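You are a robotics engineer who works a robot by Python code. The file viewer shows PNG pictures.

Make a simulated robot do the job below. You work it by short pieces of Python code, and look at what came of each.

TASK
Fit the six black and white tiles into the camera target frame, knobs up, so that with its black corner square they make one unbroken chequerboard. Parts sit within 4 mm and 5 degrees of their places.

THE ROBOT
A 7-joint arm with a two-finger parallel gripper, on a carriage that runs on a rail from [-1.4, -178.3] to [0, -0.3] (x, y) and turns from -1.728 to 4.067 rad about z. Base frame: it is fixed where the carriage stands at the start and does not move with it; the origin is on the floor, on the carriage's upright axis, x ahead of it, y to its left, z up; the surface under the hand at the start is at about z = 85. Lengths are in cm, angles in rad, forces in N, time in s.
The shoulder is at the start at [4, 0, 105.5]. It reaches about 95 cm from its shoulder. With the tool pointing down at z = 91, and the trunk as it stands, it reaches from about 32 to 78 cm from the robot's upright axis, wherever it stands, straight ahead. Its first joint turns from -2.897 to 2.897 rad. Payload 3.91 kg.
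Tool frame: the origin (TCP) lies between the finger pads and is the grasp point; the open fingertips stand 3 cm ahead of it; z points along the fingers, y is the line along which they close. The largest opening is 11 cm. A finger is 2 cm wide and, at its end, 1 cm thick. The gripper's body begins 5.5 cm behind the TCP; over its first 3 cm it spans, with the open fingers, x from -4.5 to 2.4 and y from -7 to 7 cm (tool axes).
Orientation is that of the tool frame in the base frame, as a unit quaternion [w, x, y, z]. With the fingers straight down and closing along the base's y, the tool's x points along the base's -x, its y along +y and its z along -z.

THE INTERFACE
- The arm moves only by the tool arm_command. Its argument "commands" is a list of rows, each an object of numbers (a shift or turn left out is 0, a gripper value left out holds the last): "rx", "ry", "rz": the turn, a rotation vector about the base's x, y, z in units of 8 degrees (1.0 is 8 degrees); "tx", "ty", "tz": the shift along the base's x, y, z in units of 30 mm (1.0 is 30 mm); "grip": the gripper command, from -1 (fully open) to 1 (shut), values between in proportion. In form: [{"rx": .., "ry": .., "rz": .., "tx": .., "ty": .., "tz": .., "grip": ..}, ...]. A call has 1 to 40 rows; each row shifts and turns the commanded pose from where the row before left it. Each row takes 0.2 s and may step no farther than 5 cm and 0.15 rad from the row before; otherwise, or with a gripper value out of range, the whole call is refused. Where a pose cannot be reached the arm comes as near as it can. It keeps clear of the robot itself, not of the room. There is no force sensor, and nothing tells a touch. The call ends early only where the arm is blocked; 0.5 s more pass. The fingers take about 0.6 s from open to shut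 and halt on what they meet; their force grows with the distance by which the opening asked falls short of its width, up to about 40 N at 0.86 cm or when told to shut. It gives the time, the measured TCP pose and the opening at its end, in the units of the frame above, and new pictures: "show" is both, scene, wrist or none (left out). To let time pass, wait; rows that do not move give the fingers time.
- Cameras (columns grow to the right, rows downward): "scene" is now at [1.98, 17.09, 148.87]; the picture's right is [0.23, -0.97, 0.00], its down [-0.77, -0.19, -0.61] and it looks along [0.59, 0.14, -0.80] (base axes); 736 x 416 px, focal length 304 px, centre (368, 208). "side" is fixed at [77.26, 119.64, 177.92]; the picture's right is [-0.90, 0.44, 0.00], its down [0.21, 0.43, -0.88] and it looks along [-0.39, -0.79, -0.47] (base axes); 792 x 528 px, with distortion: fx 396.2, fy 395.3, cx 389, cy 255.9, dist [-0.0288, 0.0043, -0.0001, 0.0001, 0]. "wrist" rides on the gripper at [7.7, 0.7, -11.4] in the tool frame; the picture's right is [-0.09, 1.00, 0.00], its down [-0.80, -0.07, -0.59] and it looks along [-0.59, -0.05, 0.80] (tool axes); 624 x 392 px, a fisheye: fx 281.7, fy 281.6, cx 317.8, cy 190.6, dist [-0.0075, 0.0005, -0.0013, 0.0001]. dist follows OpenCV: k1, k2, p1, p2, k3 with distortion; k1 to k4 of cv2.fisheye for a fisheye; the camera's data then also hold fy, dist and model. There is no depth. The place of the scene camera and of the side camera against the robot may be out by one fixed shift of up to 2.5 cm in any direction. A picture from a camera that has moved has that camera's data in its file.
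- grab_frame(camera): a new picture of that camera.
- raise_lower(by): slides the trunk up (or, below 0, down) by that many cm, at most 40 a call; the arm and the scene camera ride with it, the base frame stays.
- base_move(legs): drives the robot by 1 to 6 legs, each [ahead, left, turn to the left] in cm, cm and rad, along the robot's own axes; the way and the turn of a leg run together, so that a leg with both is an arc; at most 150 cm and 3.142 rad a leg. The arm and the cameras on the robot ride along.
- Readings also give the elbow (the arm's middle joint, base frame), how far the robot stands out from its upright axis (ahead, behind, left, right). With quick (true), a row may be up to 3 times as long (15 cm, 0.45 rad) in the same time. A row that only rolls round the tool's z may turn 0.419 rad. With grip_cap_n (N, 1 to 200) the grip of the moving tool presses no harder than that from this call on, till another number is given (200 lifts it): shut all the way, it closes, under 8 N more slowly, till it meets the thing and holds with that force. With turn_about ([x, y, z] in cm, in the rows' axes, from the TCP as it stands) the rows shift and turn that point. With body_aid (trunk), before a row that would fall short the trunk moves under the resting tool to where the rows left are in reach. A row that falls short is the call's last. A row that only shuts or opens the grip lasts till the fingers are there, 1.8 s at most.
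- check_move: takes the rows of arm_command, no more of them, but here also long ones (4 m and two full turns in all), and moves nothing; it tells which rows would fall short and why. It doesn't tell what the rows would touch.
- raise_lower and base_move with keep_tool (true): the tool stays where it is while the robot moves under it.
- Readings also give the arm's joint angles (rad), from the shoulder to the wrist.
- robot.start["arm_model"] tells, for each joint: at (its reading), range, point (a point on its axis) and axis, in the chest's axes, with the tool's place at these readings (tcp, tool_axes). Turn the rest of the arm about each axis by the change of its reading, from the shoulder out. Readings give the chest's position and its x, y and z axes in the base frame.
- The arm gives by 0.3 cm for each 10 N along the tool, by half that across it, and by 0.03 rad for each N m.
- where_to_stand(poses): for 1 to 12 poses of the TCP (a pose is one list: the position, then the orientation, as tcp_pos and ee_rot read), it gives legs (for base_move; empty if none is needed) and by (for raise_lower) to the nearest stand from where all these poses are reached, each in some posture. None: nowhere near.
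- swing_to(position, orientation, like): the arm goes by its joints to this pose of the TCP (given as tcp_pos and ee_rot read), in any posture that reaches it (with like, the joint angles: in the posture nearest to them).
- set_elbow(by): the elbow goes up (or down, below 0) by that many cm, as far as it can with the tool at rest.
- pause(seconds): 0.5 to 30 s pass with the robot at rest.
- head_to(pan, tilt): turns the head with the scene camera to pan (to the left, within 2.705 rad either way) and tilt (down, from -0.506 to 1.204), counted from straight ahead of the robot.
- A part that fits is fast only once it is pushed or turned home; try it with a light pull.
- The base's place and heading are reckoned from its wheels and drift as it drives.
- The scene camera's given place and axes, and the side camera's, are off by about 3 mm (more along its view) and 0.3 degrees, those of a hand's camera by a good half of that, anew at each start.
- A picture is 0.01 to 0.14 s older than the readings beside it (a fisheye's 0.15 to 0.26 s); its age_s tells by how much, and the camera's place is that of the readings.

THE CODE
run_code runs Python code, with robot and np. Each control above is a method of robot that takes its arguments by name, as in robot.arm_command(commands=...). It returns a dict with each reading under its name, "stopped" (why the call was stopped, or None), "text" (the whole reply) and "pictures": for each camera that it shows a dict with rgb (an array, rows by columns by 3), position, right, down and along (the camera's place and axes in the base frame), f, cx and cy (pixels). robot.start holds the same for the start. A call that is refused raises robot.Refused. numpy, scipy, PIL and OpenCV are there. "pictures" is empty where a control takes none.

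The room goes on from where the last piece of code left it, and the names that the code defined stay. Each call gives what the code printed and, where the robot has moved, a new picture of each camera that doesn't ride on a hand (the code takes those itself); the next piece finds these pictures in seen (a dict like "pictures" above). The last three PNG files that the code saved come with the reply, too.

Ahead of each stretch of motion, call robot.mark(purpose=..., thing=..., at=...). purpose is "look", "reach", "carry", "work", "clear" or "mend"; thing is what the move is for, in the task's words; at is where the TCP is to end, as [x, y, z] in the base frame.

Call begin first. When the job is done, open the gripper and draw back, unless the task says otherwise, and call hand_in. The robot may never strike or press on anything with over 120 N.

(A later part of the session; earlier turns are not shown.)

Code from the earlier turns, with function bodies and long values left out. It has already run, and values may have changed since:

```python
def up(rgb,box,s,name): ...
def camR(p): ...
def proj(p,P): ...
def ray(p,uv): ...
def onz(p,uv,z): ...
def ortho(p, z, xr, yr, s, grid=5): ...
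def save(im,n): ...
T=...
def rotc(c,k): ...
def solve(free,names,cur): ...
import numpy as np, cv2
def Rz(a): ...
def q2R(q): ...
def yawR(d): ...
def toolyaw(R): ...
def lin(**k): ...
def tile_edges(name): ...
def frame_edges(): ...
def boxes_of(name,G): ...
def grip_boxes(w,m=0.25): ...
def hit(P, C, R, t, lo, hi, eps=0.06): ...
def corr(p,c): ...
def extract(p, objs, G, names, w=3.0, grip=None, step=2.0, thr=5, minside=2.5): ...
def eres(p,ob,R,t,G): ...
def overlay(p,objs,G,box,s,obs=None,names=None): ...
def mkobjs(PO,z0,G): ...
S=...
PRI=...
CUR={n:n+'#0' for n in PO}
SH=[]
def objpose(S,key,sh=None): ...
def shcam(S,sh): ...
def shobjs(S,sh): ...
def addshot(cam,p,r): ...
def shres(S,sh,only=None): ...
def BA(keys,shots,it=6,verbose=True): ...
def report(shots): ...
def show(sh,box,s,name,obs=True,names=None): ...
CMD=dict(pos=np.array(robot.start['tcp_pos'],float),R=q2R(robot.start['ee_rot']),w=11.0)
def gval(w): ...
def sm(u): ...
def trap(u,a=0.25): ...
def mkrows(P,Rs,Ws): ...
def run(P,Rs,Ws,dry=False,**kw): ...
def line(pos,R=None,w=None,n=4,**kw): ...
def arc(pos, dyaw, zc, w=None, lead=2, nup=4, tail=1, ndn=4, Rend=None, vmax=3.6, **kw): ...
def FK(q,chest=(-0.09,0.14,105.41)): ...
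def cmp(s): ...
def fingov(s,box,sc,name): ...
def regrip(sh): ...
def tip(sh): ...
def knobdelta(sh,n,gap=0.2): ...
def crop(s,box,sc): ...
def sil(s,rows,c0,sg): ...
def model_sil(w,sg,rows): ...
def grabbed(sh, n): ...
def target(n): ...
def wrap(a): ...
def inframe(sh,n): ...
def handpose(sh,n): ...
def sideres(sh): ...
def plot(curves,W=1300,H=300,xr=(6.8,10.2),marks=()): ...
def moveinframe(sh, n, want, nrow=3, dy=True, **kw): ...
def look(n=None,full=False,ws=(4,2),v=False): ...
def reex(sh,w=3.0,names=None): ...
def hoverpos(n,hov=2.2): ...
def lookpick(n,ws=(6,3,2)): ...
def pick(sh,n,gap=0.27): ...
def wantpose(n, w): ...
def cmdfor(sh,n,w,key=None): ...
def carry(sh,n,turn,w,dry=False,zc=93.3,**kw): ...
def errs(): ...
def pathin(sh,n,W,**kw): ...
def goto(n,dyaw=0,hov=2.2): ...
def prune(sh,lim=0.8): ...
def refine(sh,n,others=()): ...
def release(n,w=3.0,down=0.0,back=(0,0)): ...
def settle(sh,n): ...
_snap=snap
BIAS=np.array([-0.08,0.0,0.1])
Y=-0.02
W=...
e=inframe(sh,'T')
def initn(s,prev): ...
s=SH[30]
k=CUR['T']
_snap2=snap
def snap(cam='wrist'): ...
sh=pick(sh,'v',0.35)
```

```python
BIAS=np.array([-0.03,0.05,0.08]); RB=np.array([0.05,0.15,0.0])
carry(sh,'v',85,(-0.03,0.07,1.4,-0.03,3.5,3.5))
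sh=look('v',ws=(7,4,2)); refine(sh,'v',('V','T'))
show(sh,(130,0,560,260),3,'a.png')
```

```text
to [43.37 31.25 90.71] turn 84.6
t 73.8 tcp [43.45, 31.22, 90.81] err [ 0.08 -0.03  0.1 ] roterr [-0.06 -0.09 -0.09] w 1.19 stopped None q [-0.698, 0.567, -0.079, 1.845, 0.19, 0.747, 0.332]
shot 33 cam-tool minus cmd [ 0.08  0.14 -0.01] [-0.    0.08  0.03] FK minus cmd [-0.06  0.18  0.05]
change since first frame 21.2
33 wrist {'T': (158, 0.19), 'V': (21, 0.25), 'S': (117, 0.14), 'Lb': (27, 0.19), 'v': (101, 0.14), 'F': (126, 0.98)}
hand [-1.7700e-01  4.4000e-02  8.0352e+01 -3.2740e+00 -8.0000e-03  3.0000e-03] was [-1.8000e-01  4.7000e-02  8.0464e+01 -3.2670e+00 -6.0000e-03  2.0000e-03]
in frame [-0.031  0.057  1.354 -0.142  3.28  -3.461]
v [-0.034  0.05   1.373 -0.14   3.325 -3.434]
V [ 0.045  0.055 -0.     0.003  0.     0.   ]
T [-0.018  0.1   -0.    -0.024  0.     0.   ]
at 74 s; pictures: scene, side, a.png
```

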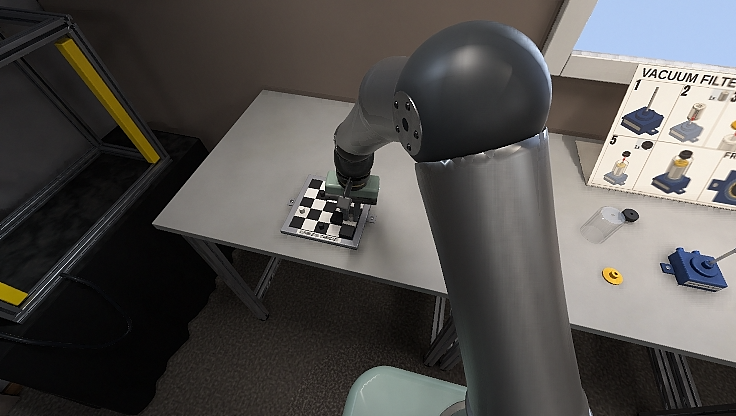

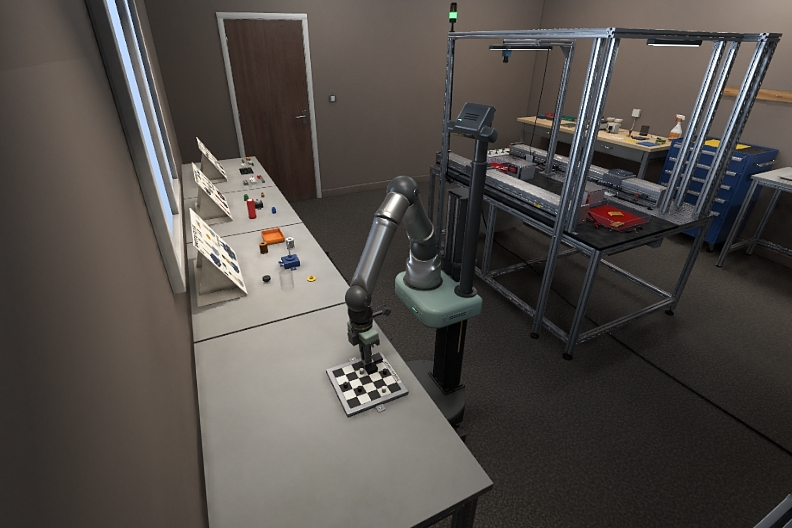

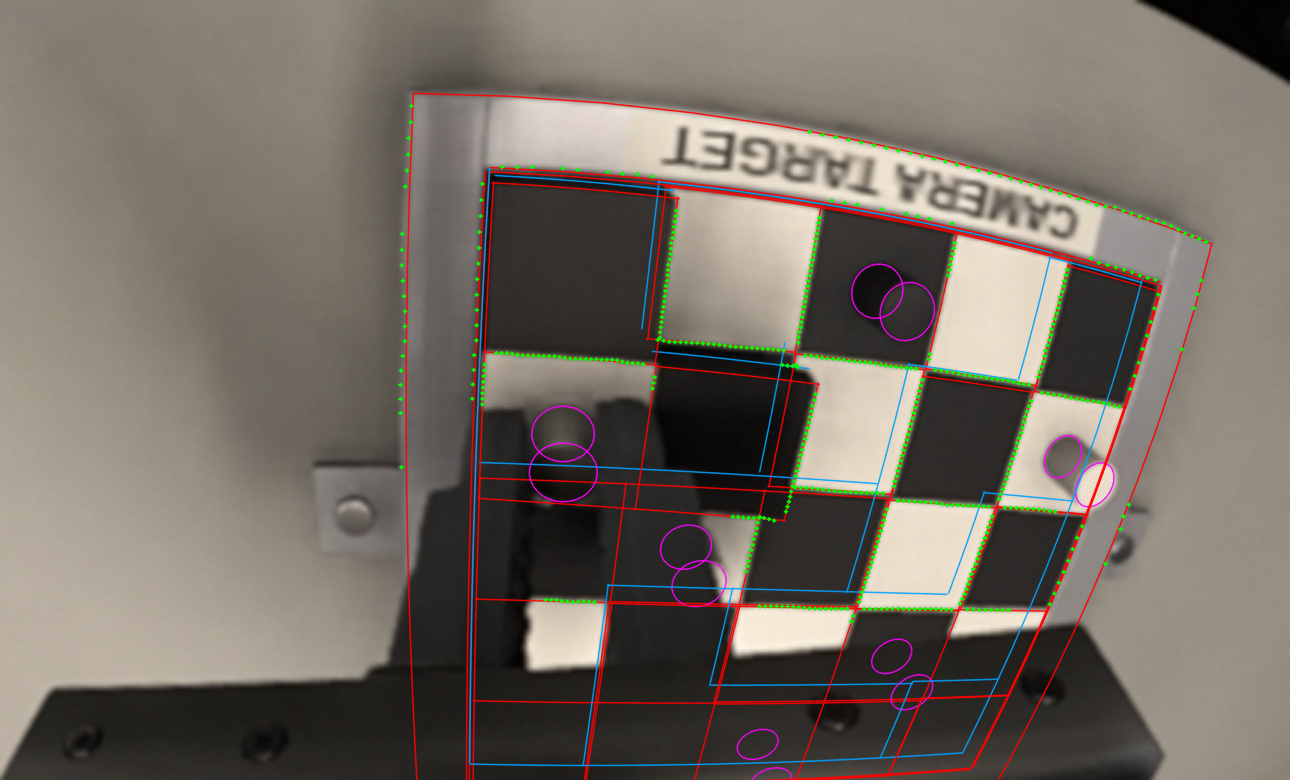

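```python
Y=-0.03
W=[(-0.03,0.06,1.15,Y,3.5,3.4),(-0.02,0.06,0.8,Y,3.5,3.5),(0.06,-0.02,0.66,Y,3.5,3.5),(0.19,-0.16,0.63,Y,3.5,3.5),(0.2,-0.17,0.5,Y,2.7,2.7),(0.16,-0.12,0.32,Y,1.2,1.2),(0.1,0.0,0.18,Y,0,0),(0.08,0.08,0.06,Y,0,0)]
pathin(sh,'v',W)
sh=look('v',ws=(6,3,2)); refine(sh,'v')
save(np.vstack([overlay(shcam(S,sh),shobjs(S,sh),S['G'],(240,10,560,240),3,sh['obs']),crop(sh,(240,10,560,240),3)]),'a.png')
```

```text
t 75.6 tcp [43.33, 31.48, 89.64] err [0.04 0.   0.22] roterr [ 0.1  -0.04 -0.12] w 1.19 stopped None q [-0.775, 0.588, -0.131, 1.854, 0.12, 0.703, 0.415]
shot 34 cam-tool minus cmd [ 0.09  0.2  -0.02] [ 0.12  0.05 -0.03] FK minus cmd [-0.04  0.11  0.09]
change since first frame 1.5
34 wrist {'T': (224, 0.3), 'V': (23, 0.23), 'S': (90, 0.15), 'v': (31, 0.15), 'F': (55, 0.89)}
hand [-1.750e-01  3.900e-02  8.057e+01 -3.274e+00 -8.000e-03  3.000e-03] was [-1.7700e-01  4.4000e-02  8.0352e+01 -3.2740e+00 -8.0000e-03  3.0000e-03]
in frame [ 0.119 -0.008  0.134  0.129  0.224 -0.469]
v [ 0.112 -0.016  0.151  0.128  0.23  -0.439]
at 76 s; pictures: scene, side, a.png
```

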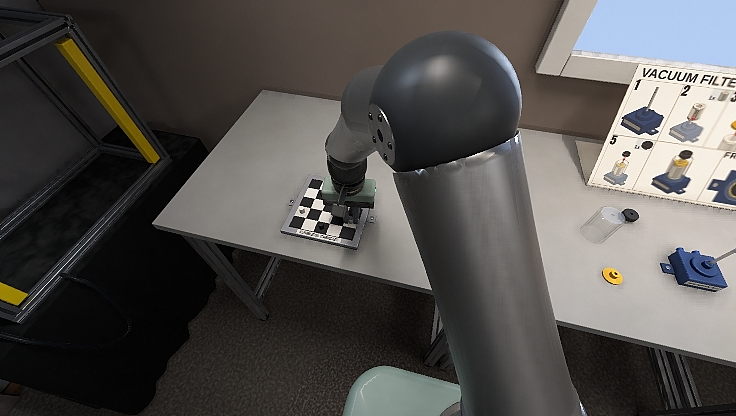

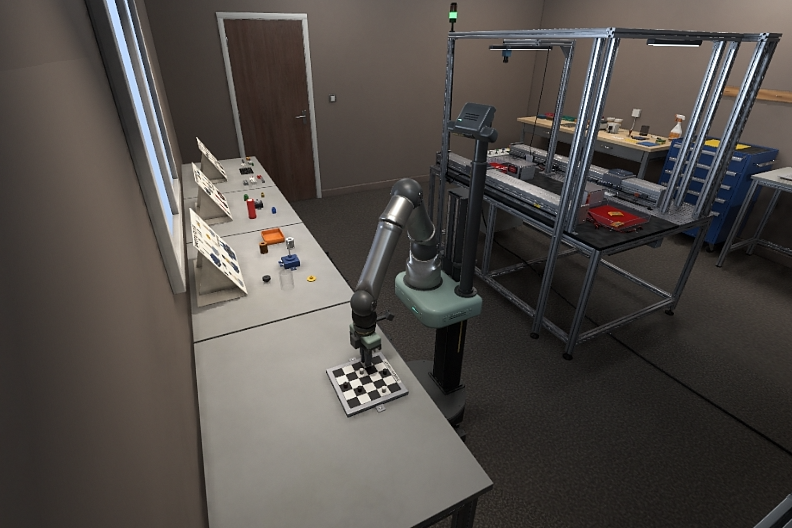

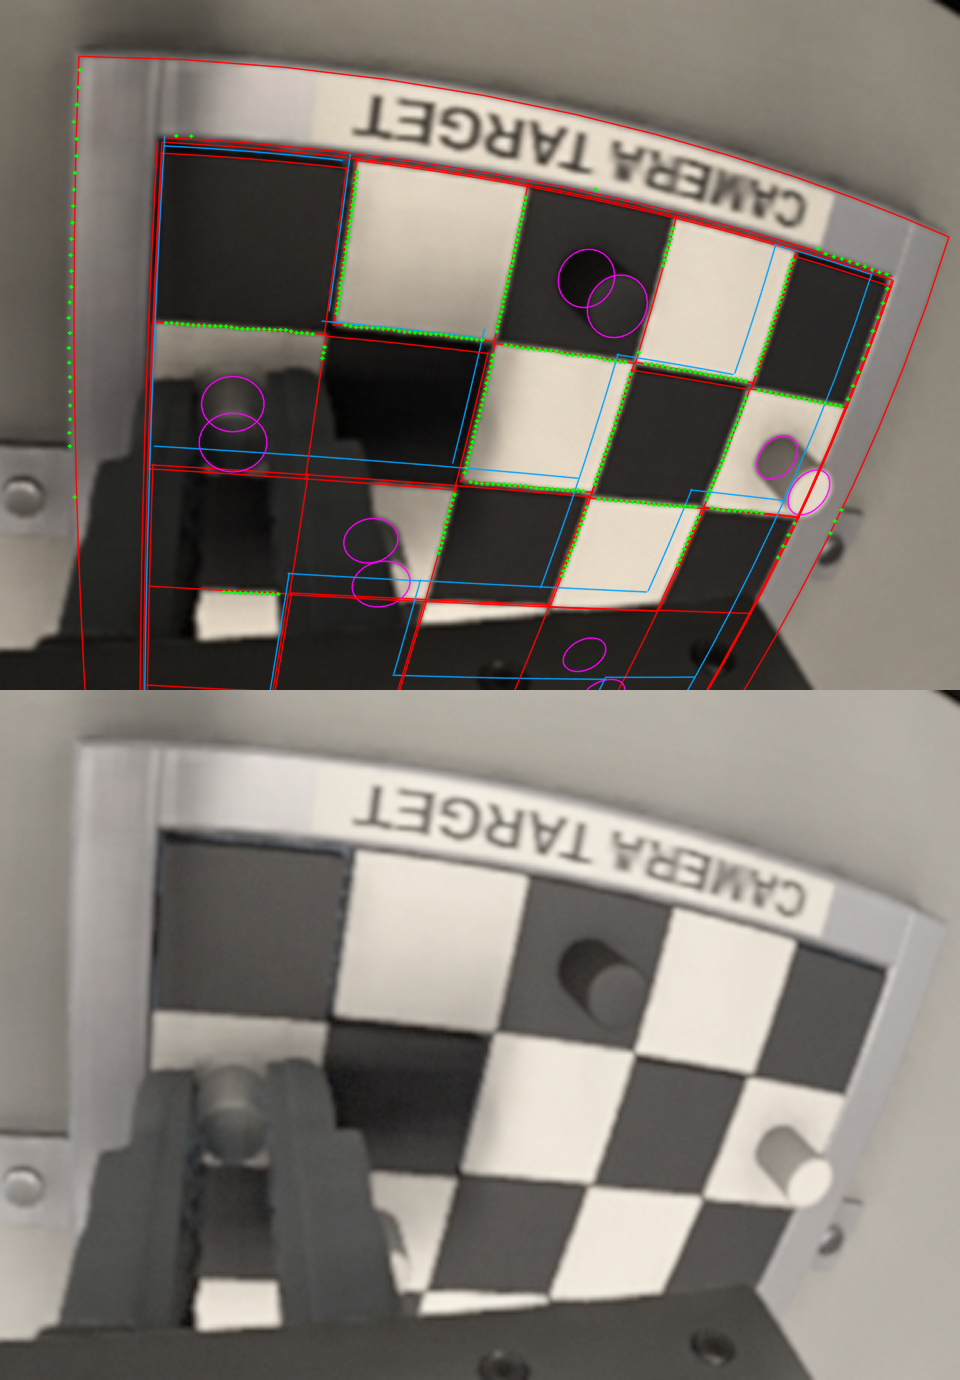

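```python
robot.mark(purpose='clear',thing='small corner tile in the frame',at=[43.5,26,108])
sh=release('v',down=0.12,back=(-0.03,0))
save(np.vstack([overlay(shcam(S,sh),shobjs(S,sh),S['G'],(240,10,560,240),3,sh['obs']),crop(sh,(240,10,560,240),3)]),'a.png')
```

```text
t 76.3 tcp [43.41, 31.5, 89.53] err [0.15 0.02 0.23] roterr [ 0.11 -0.15 -0.01] w 2.99 stopped None q [-0.777, 0.59, -0.131, 1.854, 0.119, 0.7, 0.417]
shot 35 cam-tool minus cmd [0.09 0.21 0.04] [ 0.06 -0.05  0.14] FK minus cmd [-0.03  0.19  0.11]
change since first frame 7.3
35 wrist {'T': (224, 0.13), 'V': (50, 0.16), 'S': (92, 0.13), 'v': (46, 0.15), 'F': (43, 0.13)}
released [ 0.109  0.075 -0.     0.184  0.     0.   ]
at 76 s; pictures: scene, side, a.png
```

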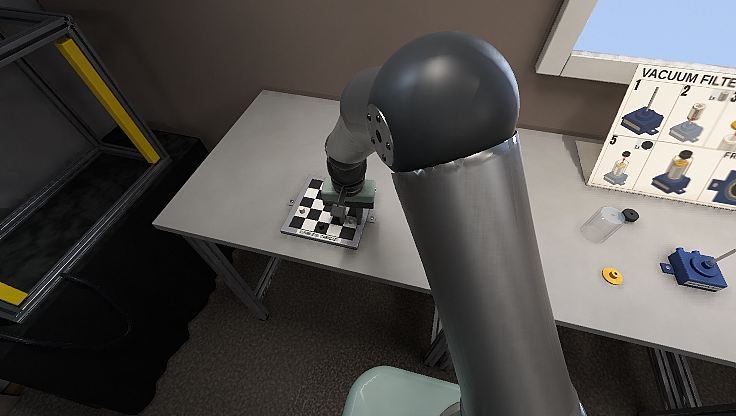

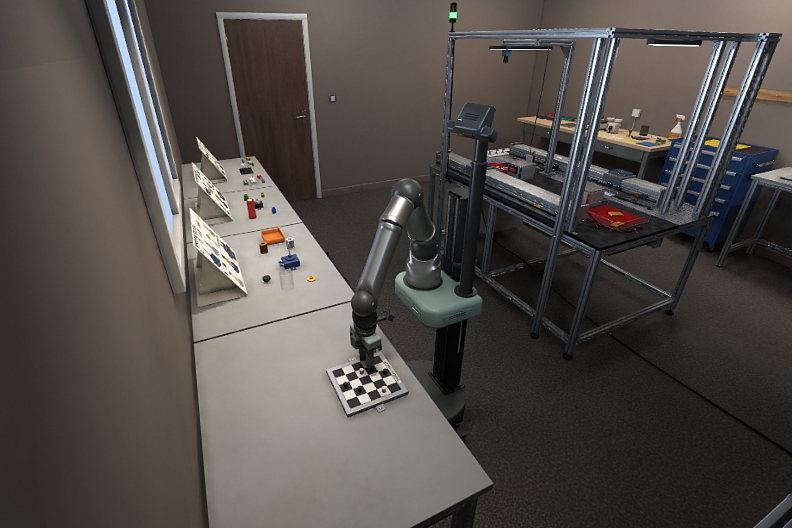

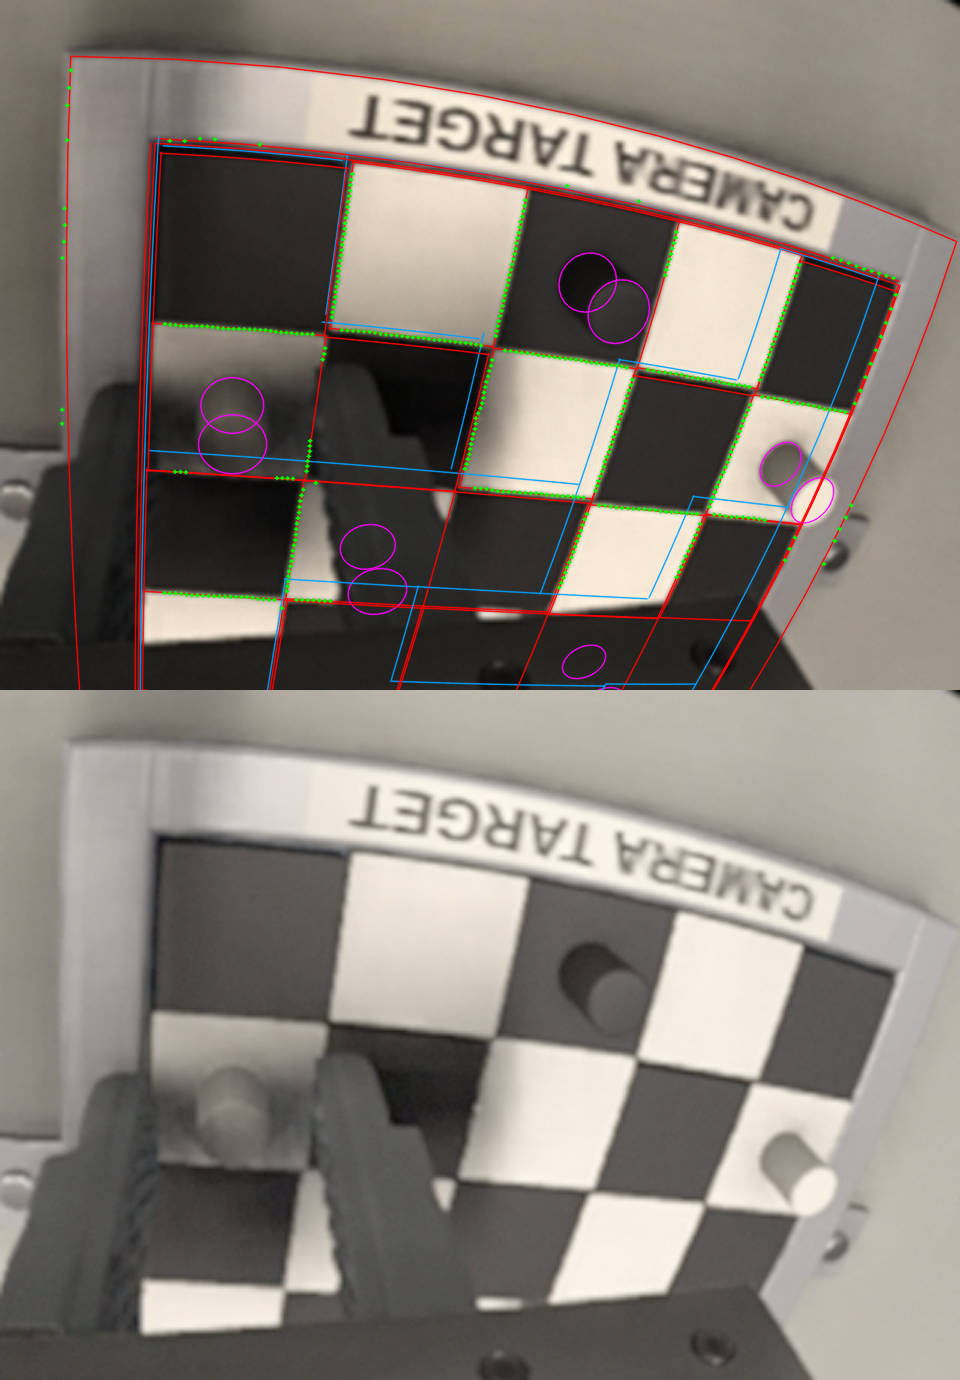

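```python
n=9; k=np.arange(1,n+1); p0=CMD['pos'].copy(); tg=np.array([43.5,26,108.])
v=sm(k/n); h=sm((k-2.5)/(n-2.5))
P=[np.array([*(p0+(tg-p0)*a)[:2],p0[2]+(tg[2]-p0[2])*b]) for a,b in zip(h,v)]
run(P,[CMD['R']]*n,list(3+8*sm((k-3)/(n-3))))
# fresh pose keys for a check that does not lean on the earlier pictures
for nme in T:
    kk=nme+'#fend'; S[kk]=S[CUR[nme]].copy(); PRI[kk]=(S[kk].copy(),np.array([.5,.5,5])); CUR[nme]=kk
fin=[snap('wrist'),_snap('scene'),_snap('side')]
ks=['n%d'%fin[0]['id']]+[CUR[x] for x in T]
for w in(4,2):
    for s in fin: reex(s,w if s['cam']=='wrist' else 2)
    BA(ks,fin,it=3,verbose=False)
for s in fin: prune(s)
BA(ks,fin,it=3,verbose=False); report(fin)
for nme in T: print(nme,'off (mm, mm, deg)',(inframe(fin[0],nme)[[0,1,3]]*[10,10,1]).round(1))
zt=S['z0'][0]+1.32
save(np.hstack([ortho(shcam(S,s),zt,(35,58),(26,49),22,grid=0) for s in fin]),'a.png')
up(fin[1]['p']['rgb'],(270,165,390,260),9,'b.png'); show(fin[0],(300,0,600,240),4,'c.png',obs=False)
```

```text
t 78.6 tcp [43.62, 26.16, 108.17] err [0.12 0.16 0.17] roterr [ 0.   -0.27 -0.01] w 10.97 stopped None q [-0.726, 0.26, -0.169, 1.775, 0.052, 1.101, 0.377]
shot 36 cam-tool minus cmd [0.15 0.17 0.01] [ 0.09 -0.26  0.02] FK minus cmd [-0.04  0.33  0.07]
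change since first frame 25.3
36 wrist {'T': (112, 0.08), 'V': (76, 0.1), 'S': (74, 0.08), 'La': (31, 0.09), 'Lb': (51, 0.1), 'v': (38, 0.1), 'F': (120, 0.3)}
37 scene {'T': (98, 0.15), 'V': (62, 0.16), 'S': (68, 0.14), 'La': (43, 0.15), 'Lb': (66, 0.15), 'v': (19, 0.14), 'F': (119, 0.17)}
38 side {'T': (80, 0.22), 'V': (42, 0.19), 'S': (40, 0.24), 'La': (47, 0.19), 'Lb': (47, 0.21), 'v': (16, 0.19), 'F': (107, 0.14)}
T off (mm, mm, deg) [ 0.6  1.9 -0.1]
V off (mm, mm, deg) [ 1.2  1.1 -0.2]
S off (mm, mm, deg) [ 1.8  1.1 -0.1]
La off (mm, mm, deg) [0.9 0.9 0.1]
Lb off (mm, mm, deg) [1.1 1.  0.1]
v off (mm, mm, deg) [ 1.7  1.6 -0. ]
at 79 s; pictures: scene, side, a.png, b.png, c.png
```

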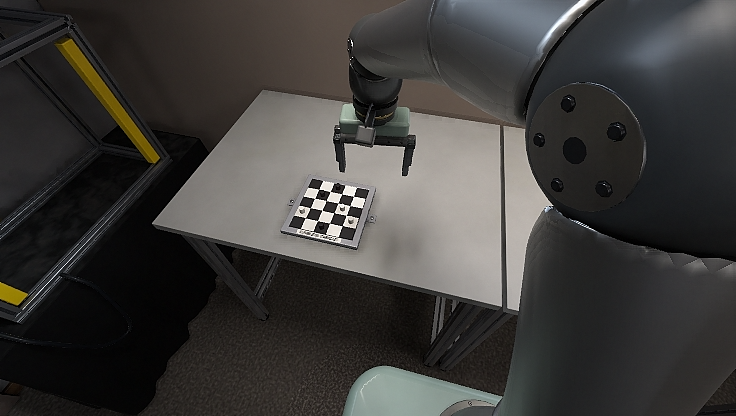

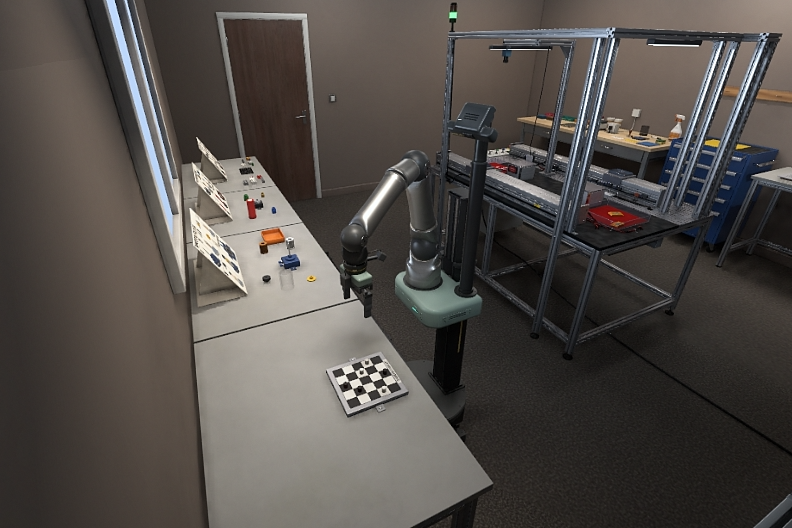

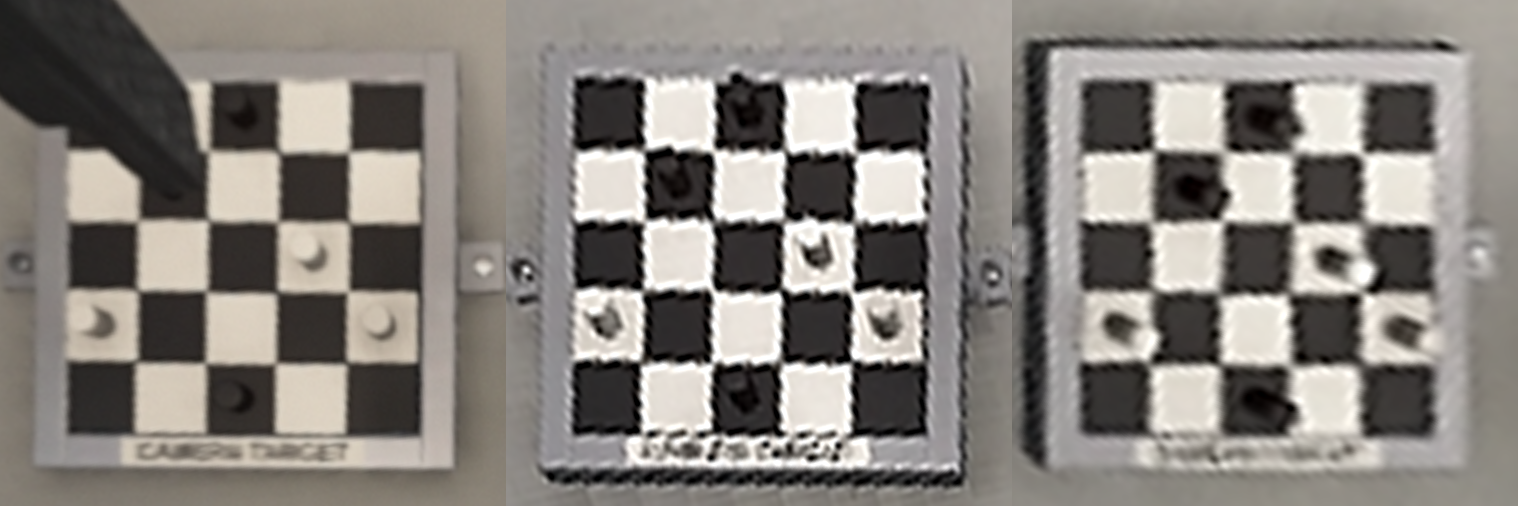

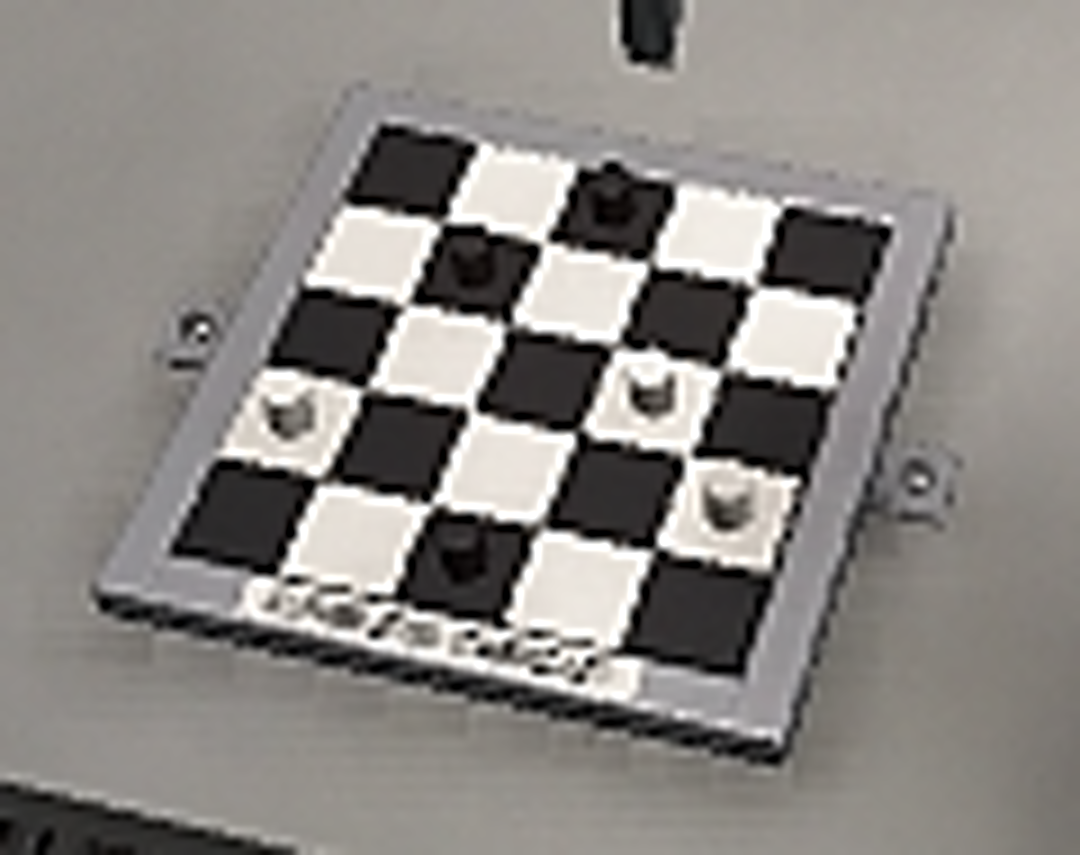

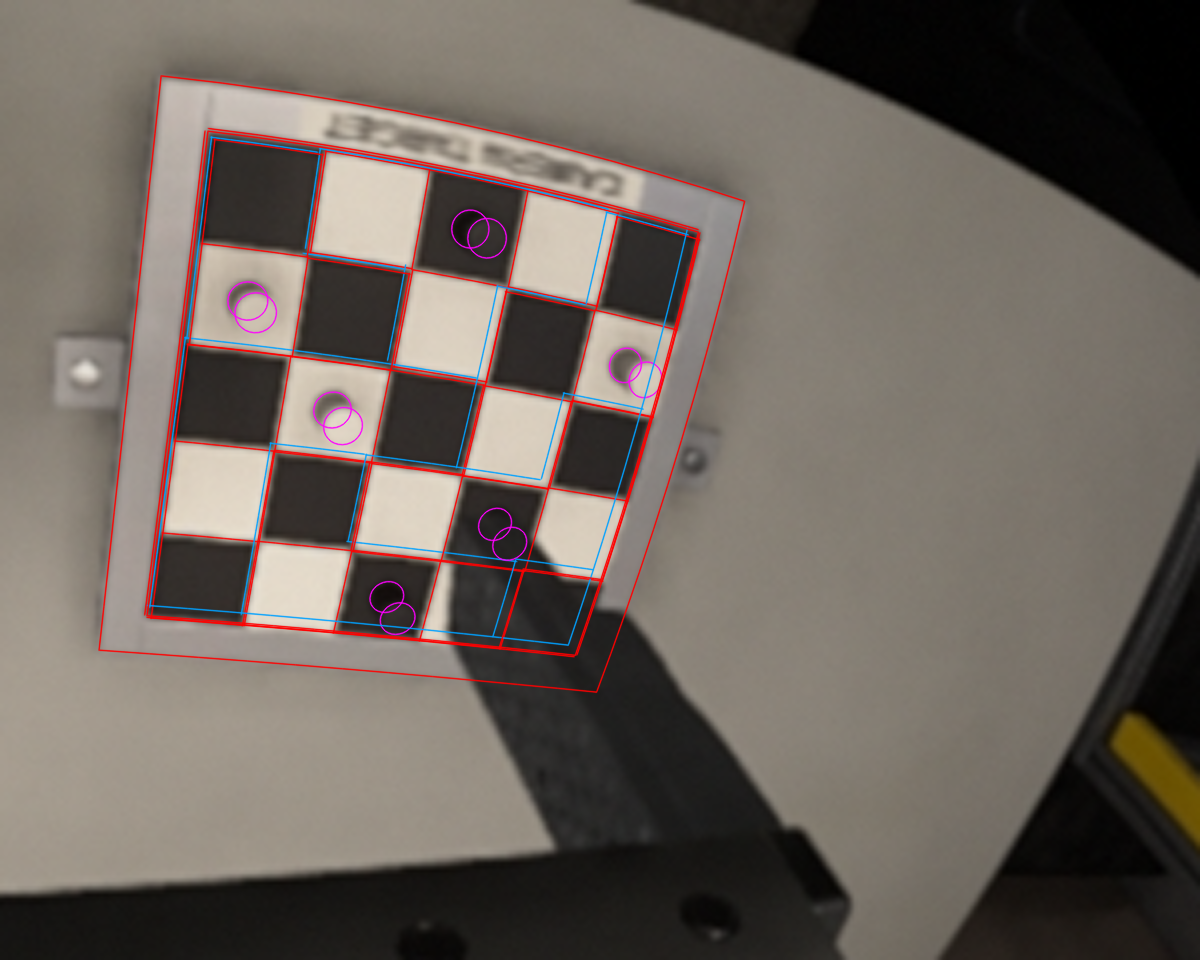

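Request:
hand_in()

```text
Handed in.
```

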